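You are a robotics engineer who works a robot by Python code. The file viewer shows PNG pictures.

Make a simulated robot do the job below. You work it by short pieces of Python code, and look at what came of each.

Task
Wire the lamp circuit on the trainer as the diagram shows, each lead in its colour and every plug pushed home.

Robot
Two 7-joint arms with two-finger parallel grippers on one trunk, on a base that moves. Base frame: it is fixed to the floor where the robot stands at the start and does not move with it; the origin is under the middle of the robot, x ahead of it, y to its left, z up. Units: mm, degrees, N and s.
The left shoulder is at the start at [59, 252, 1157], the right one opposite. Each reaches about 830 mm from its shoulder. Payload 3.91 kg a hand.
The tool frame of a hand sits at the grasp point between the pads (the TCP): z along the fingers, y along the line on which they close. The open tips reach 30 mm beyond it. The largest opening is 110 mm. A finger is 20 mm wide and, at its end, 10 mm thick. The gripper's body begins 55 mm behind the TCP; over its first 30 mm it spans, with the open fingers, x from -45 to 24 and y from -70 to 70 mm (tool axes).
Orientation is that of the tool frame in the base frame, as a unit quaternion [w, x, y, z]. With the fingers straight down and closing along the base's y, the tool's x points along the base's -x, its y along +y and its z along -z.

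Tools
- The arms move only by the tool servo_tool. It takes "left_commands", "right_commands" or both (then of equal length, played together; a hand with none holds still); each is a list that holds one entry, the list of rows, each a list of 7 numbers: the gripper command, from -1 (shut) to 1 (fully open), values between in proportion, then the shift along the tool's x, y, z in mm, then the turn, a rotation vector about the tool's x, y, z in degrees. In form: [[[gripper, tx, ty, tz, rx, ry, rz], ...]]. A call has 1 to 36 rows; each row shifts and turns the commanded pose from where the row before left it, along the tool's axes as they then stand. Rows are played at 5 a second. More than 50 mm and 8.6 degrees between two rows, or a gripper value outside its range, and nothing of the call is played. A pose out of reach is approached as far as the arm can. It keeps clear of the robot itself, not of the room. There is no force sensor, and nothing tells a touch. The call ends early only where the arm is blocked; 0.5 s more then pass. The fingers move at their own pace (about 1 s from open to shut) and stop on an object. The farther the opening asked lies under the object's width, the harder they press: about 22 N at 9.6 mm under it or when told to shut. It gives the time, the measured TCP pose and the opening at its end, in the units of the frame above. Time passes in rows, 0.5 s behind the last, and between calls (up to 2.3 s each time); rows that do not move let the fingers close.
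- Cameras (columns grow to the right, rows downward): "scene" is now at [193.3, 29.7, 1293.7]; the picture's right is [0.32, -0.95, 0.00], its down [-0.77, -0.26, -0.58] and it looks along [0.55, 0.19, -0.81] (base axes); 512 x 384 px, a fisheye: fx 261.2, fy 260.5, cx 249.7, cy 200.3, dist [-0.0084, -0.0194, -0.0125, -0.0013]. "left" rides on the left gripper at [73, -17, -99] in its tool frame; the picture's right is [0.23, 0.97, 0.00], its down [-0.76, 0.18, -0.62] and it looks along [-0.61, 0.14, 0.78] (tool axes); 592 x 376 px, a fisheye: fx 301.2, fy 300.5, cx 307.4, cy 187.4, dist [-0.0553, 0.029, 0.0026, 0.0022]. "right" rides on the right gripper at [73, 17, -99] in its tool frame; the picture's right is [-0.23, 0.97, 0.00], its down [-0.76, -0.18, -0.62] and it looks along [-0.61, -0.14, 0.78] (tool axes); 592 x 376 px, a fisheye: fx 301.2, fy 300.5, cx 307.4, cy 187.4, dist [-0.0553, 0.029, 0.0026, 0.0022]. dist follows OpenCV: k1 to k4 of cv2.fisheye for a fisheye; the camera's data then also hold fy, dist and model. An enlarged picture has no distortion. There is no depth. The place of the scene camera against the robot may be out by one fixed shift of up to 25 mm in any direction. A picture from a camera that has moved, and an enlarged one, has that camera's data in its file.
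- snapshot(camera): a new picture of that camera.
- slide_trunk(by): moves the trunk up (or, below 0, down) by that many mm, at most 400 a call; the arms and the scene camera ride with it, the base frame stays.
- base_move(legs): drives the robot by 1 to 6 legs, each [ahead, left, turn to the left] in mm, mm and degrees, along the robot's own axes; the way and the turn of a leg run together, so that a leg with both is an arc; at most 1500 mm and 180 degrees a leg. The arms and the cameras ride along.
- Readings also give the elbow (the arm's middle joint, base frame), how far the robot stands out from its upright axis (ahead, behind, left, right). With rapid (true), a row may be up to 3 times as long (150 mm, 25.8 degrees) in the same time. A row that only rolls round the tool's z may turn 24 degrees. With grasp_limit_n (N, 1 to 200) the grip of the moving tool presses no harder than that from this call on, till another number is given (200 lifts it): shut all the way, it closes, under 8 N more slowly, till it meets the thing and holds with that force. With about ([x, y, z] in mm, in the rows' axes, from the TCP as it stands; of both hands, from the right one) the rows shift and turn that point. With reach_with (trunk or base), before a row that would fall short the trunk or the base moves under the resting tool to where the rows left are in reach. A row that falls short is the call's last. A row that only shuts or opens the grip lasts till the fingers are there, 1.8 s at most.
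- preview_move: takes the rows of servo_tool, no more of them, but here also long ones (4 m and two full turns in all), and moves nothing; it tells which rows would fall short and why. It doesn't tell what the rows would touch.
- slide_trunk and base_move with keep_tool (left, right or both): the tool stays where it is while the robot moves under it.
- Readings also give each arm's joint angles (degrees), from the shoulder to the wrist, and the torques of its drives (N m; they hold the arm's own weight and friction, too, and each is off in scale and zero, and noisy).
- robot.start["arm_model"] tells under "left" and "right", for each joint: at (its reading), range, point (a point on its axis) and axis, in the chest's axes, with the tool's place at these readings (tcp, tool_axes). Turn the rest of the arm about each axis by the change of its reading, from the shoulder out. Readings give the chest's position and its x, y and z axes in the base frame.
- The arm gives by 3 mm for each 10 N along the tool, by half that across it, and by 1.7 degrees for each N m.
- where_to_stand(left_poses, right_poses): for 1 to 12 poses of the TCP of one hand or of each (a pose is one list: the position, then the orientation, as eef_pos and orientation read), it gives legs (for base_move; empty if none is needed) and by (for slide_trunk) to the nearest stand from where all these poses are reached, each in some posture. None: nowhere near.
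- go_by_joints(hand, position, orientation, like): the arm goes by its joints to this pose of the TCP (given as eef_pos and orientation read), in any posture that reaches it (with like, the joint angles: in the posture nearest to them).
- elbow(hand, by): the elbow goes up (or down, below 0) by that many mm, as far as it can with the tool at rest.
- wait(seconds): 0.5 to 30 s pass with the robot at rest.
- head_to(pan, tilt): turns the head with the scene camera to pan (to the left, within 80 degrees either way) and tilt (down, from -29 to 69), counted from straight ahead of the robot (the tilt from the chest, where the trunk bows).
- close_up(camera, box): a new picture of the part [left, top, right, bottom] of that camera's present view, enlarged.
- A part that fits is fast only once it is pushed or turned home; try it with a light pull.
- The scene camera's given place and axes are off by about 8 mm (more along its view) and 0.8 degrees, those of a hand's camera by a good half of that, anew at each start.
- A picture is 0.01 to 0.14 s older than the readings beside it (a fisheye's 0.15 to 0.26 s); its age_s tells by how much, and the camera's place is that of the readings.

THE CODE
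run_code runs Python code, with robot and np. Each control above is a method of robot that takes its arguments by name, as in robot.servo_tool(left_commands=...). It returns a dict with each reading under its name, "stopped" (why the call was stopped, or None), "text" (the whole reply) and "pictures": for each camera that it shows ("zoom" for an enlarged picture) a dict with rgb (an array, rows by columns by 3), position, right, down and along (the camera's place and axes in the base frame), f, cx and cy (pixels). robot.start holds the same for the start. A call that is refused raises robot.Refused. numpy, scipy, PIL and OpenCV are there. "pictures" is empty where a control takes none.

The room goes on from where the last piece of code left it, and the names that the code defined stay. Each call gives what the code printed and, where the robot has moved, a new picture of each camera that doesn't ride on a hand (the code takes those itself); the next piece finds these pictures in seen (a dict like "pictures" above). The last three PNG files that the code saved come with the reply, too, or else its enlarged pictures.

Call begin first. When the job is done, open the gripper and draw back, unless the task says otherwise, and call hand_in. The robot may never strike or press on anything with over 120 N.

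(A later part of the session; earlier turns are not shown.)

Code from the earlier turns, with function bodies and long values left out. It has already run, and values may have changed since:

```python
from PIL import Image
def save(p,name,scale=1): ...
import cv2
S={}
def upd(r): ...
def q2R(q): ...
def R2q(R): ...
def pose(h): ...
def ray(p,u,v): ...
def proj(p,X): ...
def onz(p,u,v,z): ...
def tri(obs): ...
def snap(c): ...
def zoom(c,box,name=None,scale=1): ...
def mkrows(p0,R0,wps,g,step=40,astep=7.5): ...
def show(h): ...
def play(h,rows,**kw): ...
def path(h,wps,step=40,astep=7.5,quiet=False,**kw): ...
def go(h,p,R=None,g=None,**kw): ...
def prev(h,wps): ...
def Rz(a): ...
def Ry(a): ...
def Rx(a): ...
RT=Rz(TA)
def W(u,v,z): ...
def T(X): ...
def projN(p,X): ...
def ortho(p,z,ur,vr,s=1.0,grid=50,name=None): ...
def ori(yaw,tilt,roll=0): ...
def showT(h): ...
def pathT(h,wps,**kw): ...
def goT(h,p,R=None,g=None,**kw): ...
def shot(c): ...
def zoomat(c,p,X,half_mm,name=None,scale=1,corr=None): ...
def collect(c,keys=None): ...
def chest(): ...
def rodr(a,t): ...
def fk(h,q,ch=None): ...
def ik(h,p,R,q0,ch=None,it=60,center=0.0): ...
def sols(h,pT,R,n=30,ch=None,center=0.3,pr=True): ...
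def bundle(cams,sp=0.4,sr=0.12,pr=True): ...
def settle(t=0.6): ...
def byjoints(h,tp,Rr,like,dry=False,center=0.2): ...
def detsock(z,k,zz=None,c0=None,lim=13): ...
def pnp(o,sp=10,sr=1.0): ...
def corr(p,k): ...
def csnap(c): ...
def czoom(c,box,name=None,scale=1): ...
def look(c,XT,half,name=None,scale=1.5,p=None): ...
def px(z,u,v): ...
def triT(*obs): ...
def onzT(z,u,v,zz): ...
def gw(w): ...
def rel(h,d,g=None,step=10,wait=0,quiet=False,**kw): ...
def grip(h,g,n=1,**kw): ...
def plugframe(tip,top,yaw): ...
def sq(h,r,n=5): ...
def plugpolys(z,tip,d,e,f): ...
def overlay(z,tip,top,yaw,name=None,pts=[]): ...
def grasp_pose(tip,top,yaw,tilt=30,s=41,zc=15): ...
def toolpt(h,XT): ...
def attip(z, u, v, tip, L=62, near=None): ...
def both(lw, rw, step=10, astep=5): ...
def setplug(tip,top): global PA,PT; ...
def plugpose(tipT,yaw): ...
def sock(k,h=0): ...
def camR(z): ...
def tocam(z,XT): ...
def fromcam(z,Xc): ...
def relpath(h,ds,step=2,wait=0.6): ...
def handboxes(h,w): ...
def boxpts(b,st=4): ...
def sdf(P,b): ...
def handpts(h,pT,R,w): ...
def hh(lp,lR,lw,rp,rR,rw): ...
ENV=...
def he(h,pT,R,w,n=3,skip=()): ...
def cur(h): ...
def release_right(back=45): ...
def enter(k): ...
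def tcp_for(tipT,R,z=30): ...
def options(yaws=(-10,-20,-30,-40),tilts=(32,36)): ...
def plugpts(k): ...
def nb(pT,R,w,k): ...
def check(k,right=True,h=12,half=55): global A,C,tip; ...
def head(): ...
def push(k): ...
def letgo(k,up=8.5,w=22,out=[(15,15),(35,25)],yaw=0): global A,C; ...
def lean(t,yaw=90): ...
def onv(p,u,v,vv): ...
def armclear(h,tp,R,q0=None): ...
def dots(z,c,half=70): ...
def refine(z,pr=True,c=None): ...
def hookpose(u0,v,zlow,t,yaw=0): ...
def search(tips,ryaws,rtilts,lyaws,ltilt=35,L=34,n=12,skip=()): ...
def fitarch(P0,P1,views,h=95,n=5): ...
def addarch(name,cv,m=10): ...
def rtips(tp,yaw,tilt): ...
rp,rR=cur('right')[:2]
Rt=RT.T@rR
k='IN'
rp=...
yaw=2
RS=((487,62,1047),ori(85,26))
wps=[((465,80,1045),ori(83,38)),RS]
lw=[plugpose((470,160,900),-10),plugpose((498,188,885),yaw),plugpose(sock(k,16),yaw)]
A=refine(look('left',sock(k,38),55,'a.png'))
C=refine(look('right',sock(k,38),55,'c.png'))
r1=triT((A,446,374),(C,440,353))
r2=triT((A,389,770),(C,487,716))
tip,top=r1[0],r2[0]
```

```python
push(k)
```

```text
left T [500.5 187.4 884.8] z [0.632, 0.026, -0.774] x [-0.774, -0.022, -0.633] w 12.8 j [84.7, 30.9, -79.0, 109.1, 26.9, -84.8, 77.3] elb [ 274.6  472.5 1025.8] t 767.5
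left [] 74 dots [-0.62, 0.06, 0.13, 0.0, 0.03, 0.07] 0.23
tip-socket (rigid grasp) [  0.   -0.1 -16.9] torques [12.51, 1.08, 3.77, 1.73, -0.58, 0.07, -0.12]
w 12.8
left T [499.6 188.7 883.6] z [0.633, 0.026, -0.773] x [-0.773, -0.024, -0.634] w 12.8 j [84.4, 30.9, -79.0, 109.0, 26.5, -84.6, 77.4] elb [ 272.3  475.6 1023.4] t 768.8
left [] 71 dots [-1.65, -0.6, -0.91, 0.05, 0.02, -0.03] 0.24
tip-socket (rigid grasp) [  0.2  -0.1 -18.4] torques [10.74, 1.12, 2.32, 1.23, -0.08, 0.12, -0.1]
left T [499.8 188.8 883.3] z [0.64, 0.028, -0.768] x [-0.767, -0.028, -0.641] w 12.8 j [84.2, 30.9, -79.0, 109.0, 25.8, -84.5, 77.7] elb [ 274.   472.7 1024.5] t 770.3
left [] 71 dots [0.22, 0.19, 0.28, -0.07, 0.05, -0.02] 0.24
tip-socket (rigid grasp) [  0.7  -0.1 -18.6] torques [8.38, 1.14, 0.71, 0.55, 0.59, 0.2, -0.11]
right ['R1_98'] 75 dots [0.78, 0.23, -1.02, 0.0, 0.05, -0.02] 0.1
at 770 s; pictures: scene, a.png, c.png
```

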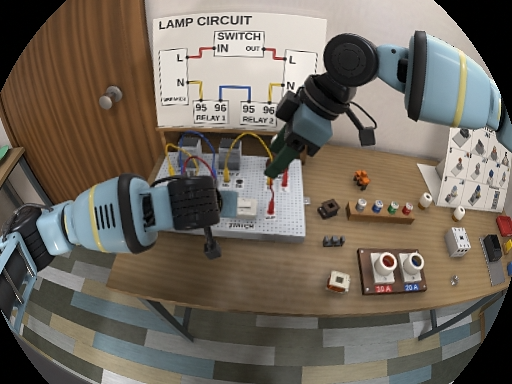

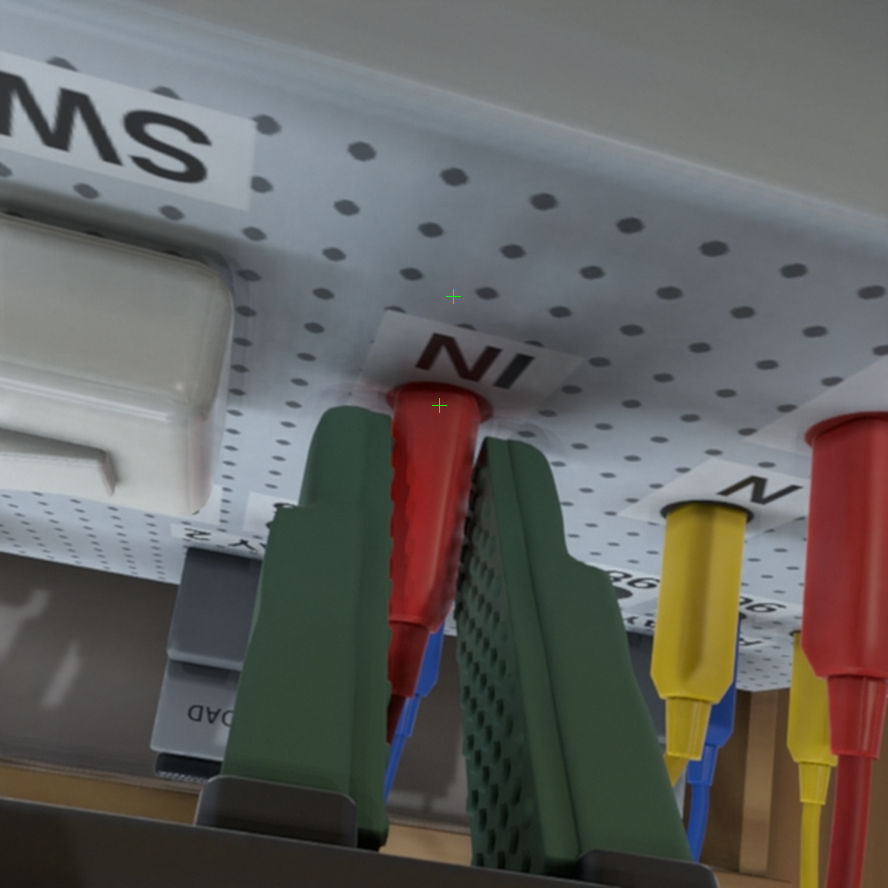

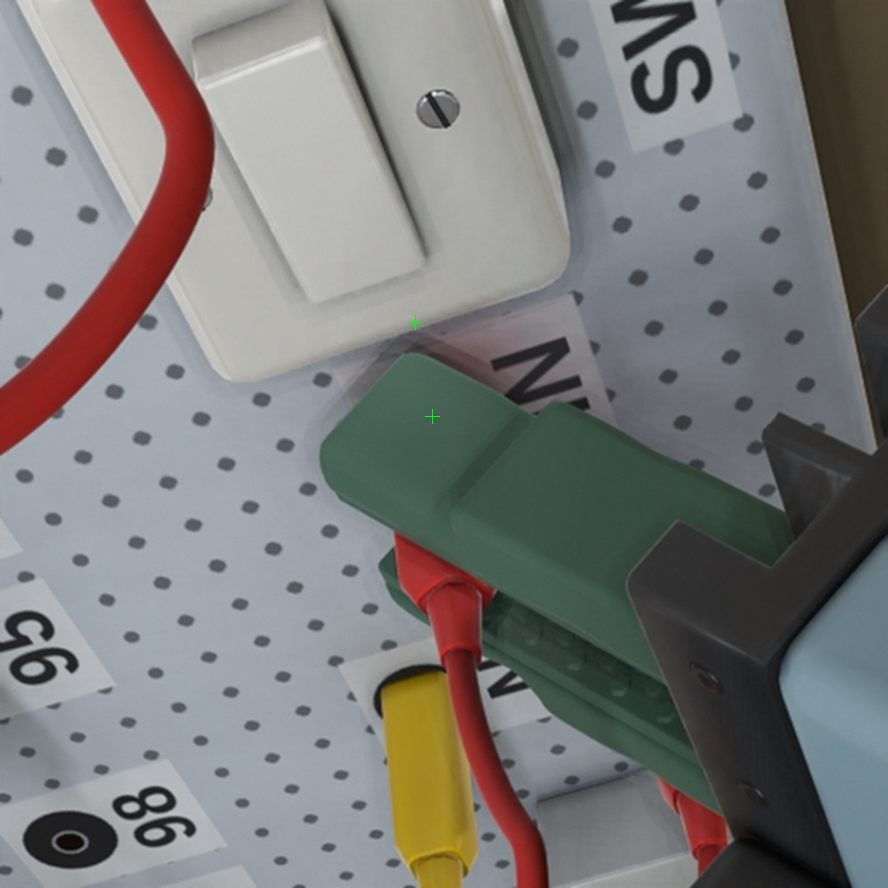

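```python
letgo(k,w=18,out=[(18,14),(38,20)],yaw=22)
```

```text
left T [500.2 188.9 883.5] z [0.631, 0.026, -0.775] x [-0.774, -0.028, -0.632] w 12.8 j [84.3, 30.9, -78.7, 109.1, 26.6, -84.7, 77.3] elb [ 271.1  474.4 1021.9] t 771.7
width 17.7
left T [445.3 185.8 915.9] z [0.631, 0.023, -0.776] x [-0.775, -0.027, -0.631] w 17.7 j [85.2, 32.6, -76.2, 123.1, 28.1, -96.7, 81.1] elb [ 270.6  483.5 1017.5] t 775.9
left ['R2_98'] 72 dots [-0.46, 0.38, -0.16, -0.05, 0.04, -0.03] 0.16
right ['R1_98'] 95 dots [-0.05, -0.5, -0.92, 0.03, 0.01, -0.07] 0.1
at 776 s; pictures: scene, a.png, c.png
```

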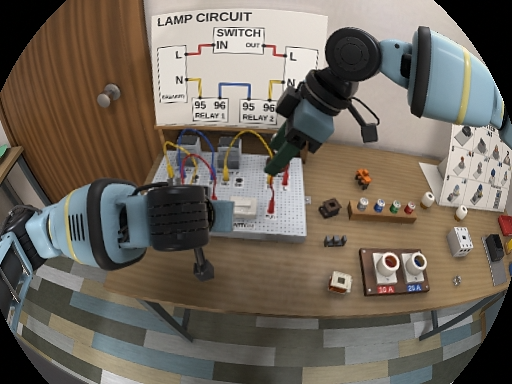

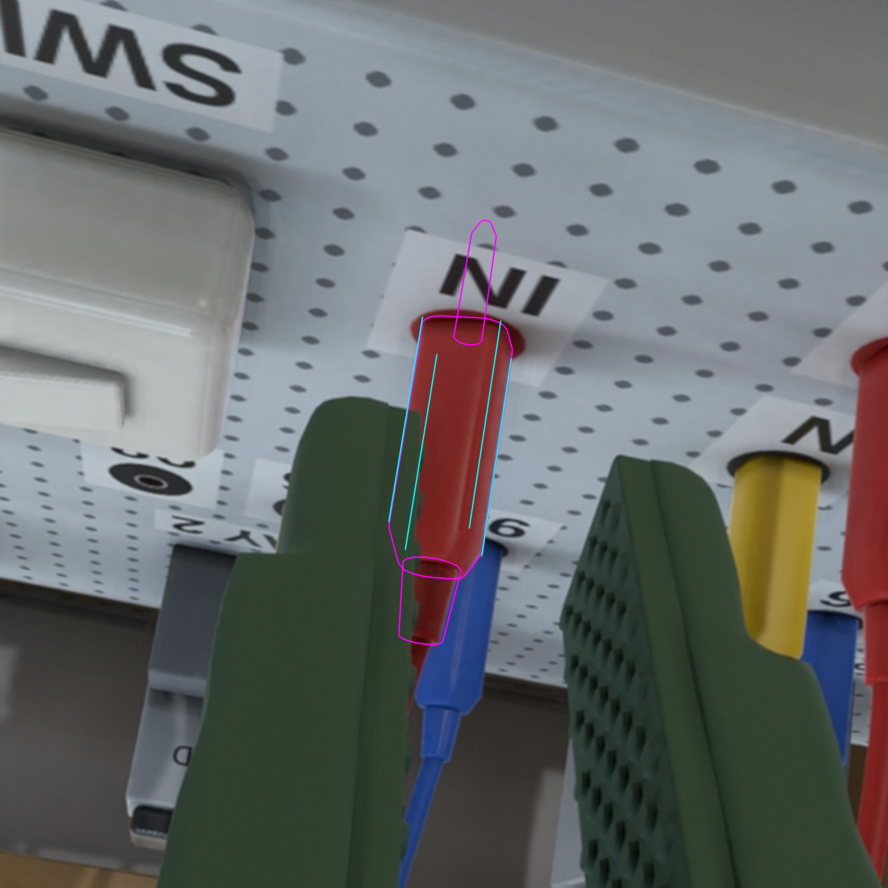

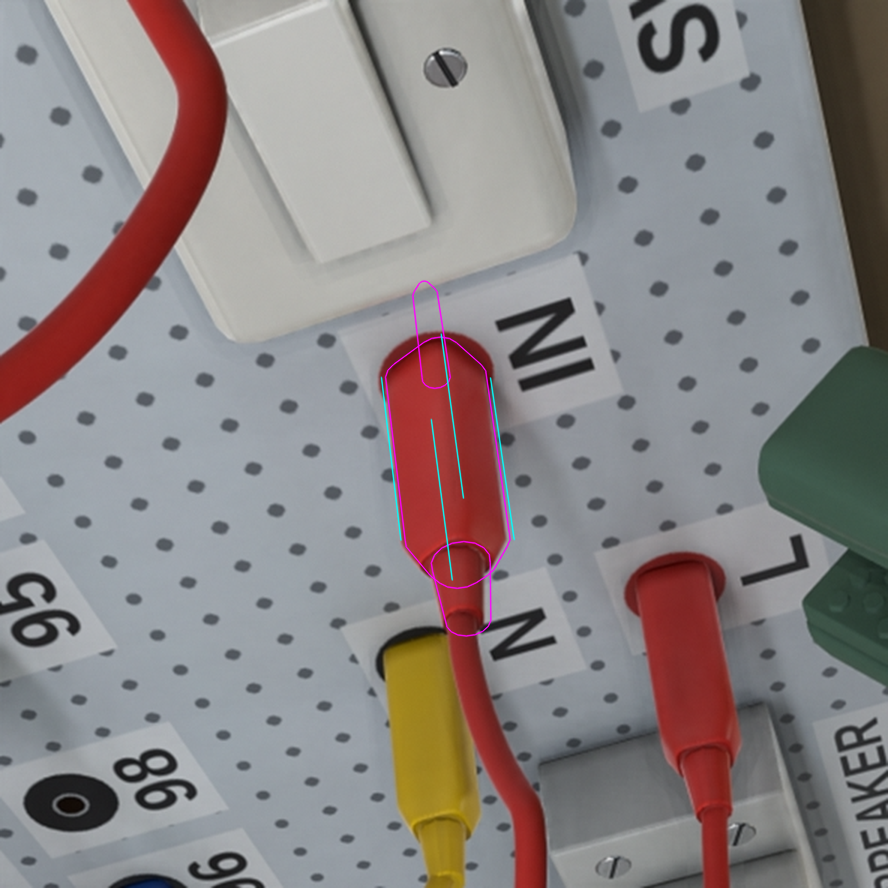

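```python
pathT('right',[((470,30,1090),ori(85,26)),((430,-200,1100),ori(70,20))],step=18)
pathT('left',[((405,185,935),ori(0,42)),((385,190,935),ori(-5,45))],step=10); grip('left',1,2); settle(0.8)
print(he('left',*cur('left')[:2],110,3))
def sheet(cam,keys,half=38):
    ims=[]
    for k_ in keys:
        z=look(cam,sock(k_,22),half,scale=0.6); z=refine(z) if False else z
        im=overlay(z,None,None,0,None,[sock(k_,0),sock(k_,44)]); im=cv2.rotate(im,cv2.ROTATE_180) if cam!='scene' else im
        im=cv2.resize(im,(300,300)); cv2.putText(im,k_,(5,20),0,0.7,(255,0,255),2); ims.append(im)
    return np.vstack([np.hstack(ims[:5]),np.hstack(ims[5:])])
KEYS=['BL','IN','OUT','LL','BN','R1_95','R1_96','R2_95','R2_96','LN']
Image.fromarray(sheet('left',KEYS)).save('o.png')
A=look('left',(560,180,890),170,'a.png')
```

```text
right T [ 429.4 -200.5 1099.8] z [0.118, 0.323, -0.939] x [-0.32, -0.883, -0.344] w 54.9 j [150.7, 61.5, -113.5, 108.9, 117.1, -74.8, -26.6] elb [ 168.2 -455.5 1253.9] t 779.7
left T [384.2 190.2 935.2] z [0.705, -0.06, -0.707] x [-0.704, 0.057, -0.707] w 17.7 j [84.8, 37.6, -80.4, 138.7, 21.6, -99.1, 83.4] elb [ 260.3  505.8 1022.2] t 781.7
width 109.7
[(68.8, 'tip', 'cableBL'), (71.7, 'tip', 'plugBL'), (76.7, 'tip', 'board')]
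at 784 s; pictures: scene, o.png, a.png
```

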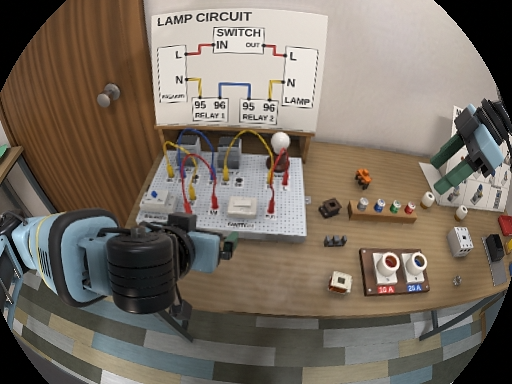

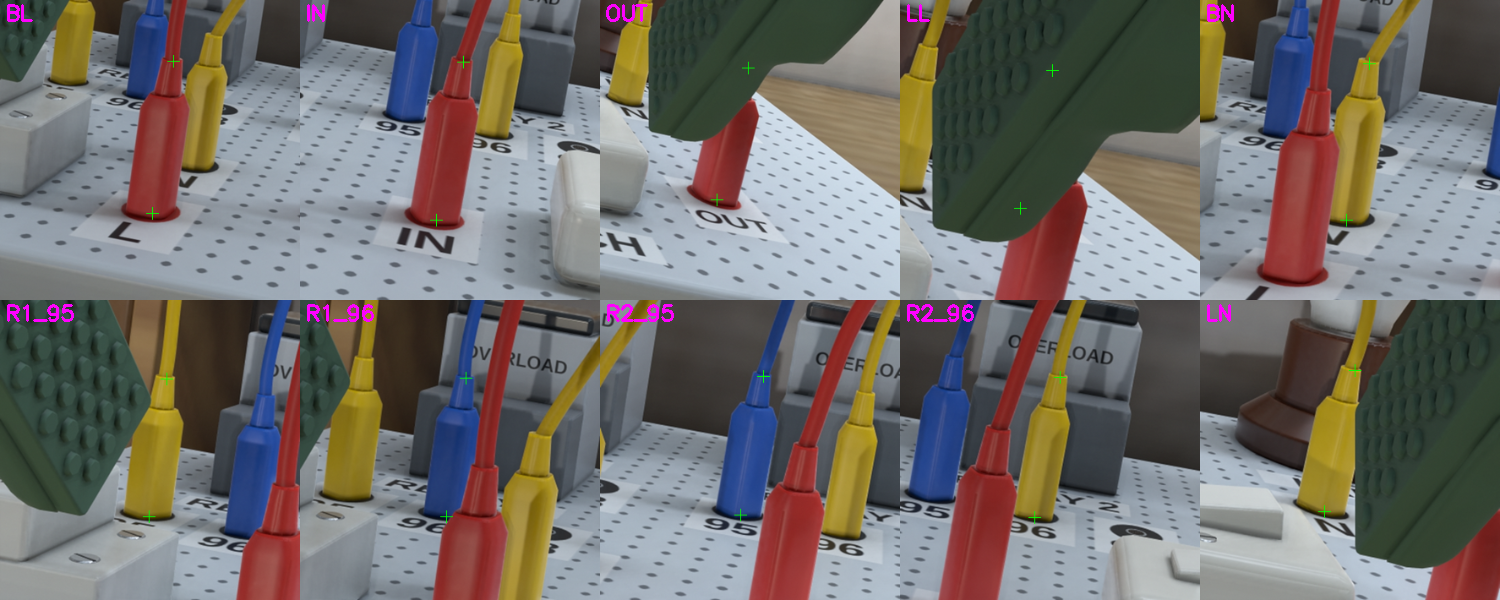

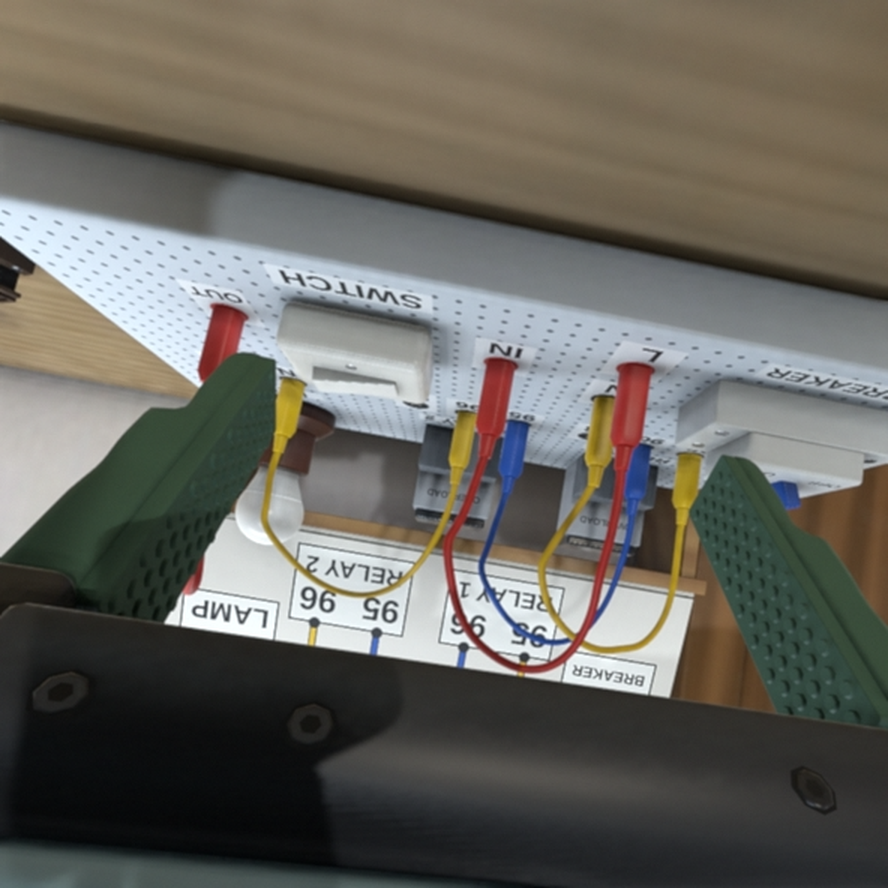

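```python
Lp=((388,150,945),ori(-22,42)); print(he('left',*Lp,110,2))
goT('left',*Lp,step=10); settle(0.8)
ims=[]
for k_ in ['OUT','LL','LN']:
    z=look('left',sock(k_,22),38,scale=0.8); im=cv2.rotate(overlay(z,None,None,0,None,[sock(k_,0),sock(k_,44)]),cv2.ROTATE_180); ims.append(cv2.resize(im,(400,400)))
Image.fromarray(np.hstack(ims)).save('o.png')
pathT('left',[((375,230,1020),ori(-20,36)),((370,430,1090),ori(-25,25))],step=20)
grip('right',1,2); goT('right',(340,-260,1130),ori(40,20),step=20)
settle(2)
B=look('scene',(600,170,950),260,'b.png')
p0=dict(robot.start['pictures']['scene']); p1=csnap('scene')
try:
    for key in p1:
        if key not in p0: print('missing',key)
    o0=ortho(p0,830,(280,830),(-620,0),1.1,50); o1=ortho(p1,830,(280,830),(-620,0),1.1,50)
    Image.fromarray(np.hstack([o0,o1])).save('c.png')
except Exception as ex: print(repr(ex))
```

```text
[(60.4, 'tip', 'cableBL'), (70.1, 'tip', 'plugBL')]
left T [388.5 151.1 944.7] z [0.62, -0.242, -0.746] x [-0.692, 0.278, -0.666] w 109.7 j [88.8, 36.6, -79.3, 135.7, 31.5, -87.7, 70.4] elb [ 270.9  502.  1035. ] t 785.5
left T [ 370.7  428.6 1088.7] z [0.388, -0.188, -0.902] x [-0.815, 0.388, -0.431] w 109.7 j [101.0, 83.7, -54.5, 128.4, 94.1, -84.0, 19.9] elb [  75.5  653.  1158.4] t 790.2
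width 110.1
right T [ 339.5 -260.2 1128.8] z [0.265, 0.219, -0.939] x [-0.718, -0.605, -0.344] w 110.1 j [151.5, 81.5, -99.4, 127.4, 108.2, -88.0, 8.4] elb [  75.3 -500.3 1201.6] t 792.8
at 795 s; pictures: scene, o.png, b.png, c.png
```

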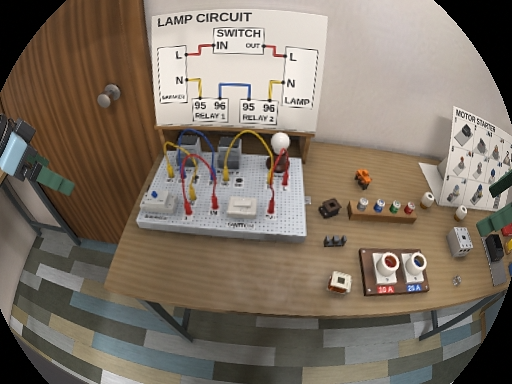

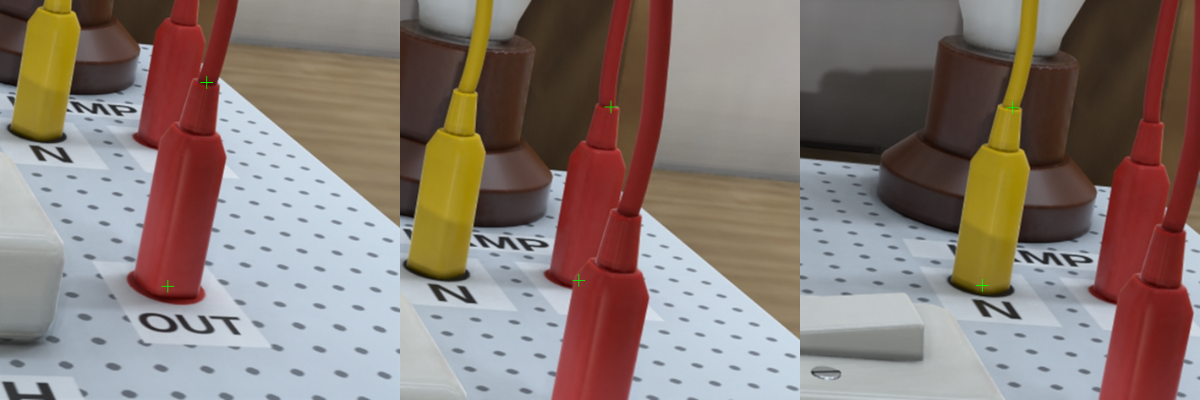

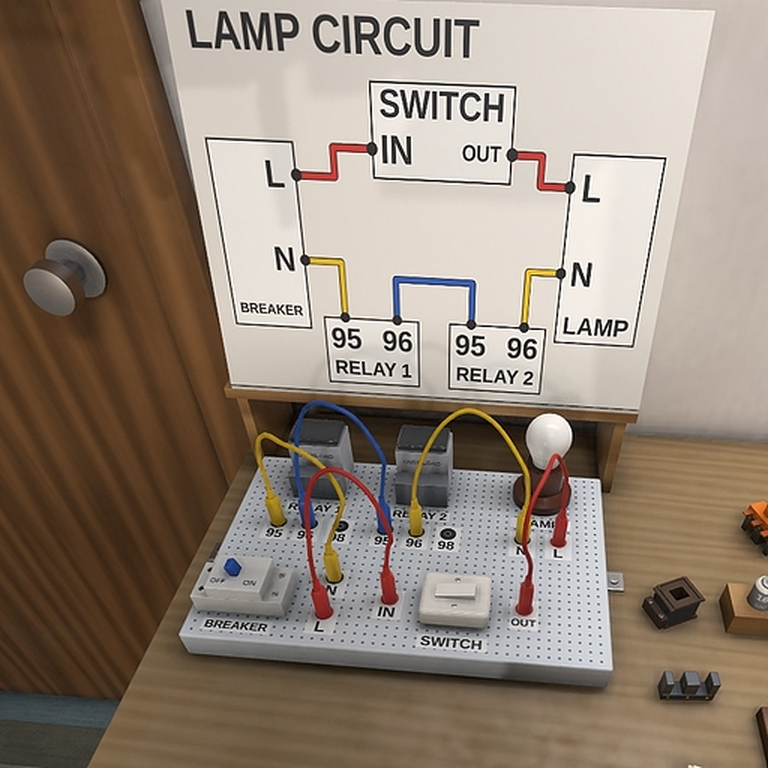

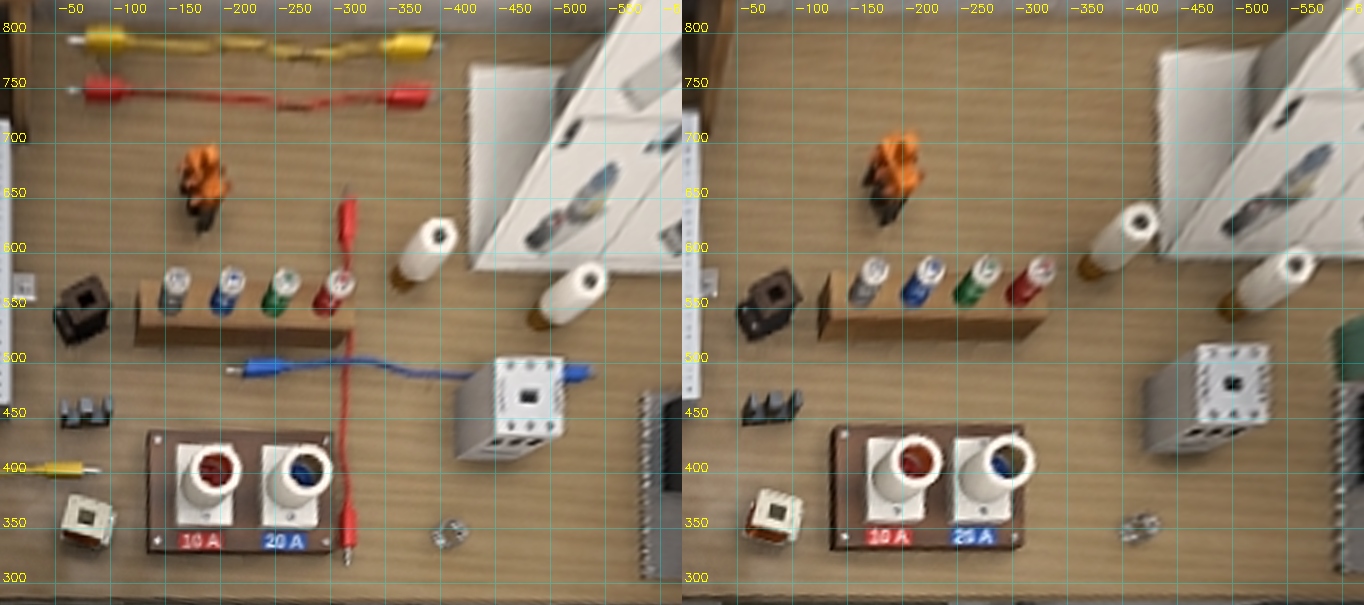

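Request:
hand_in()

```text
Handed in.
```

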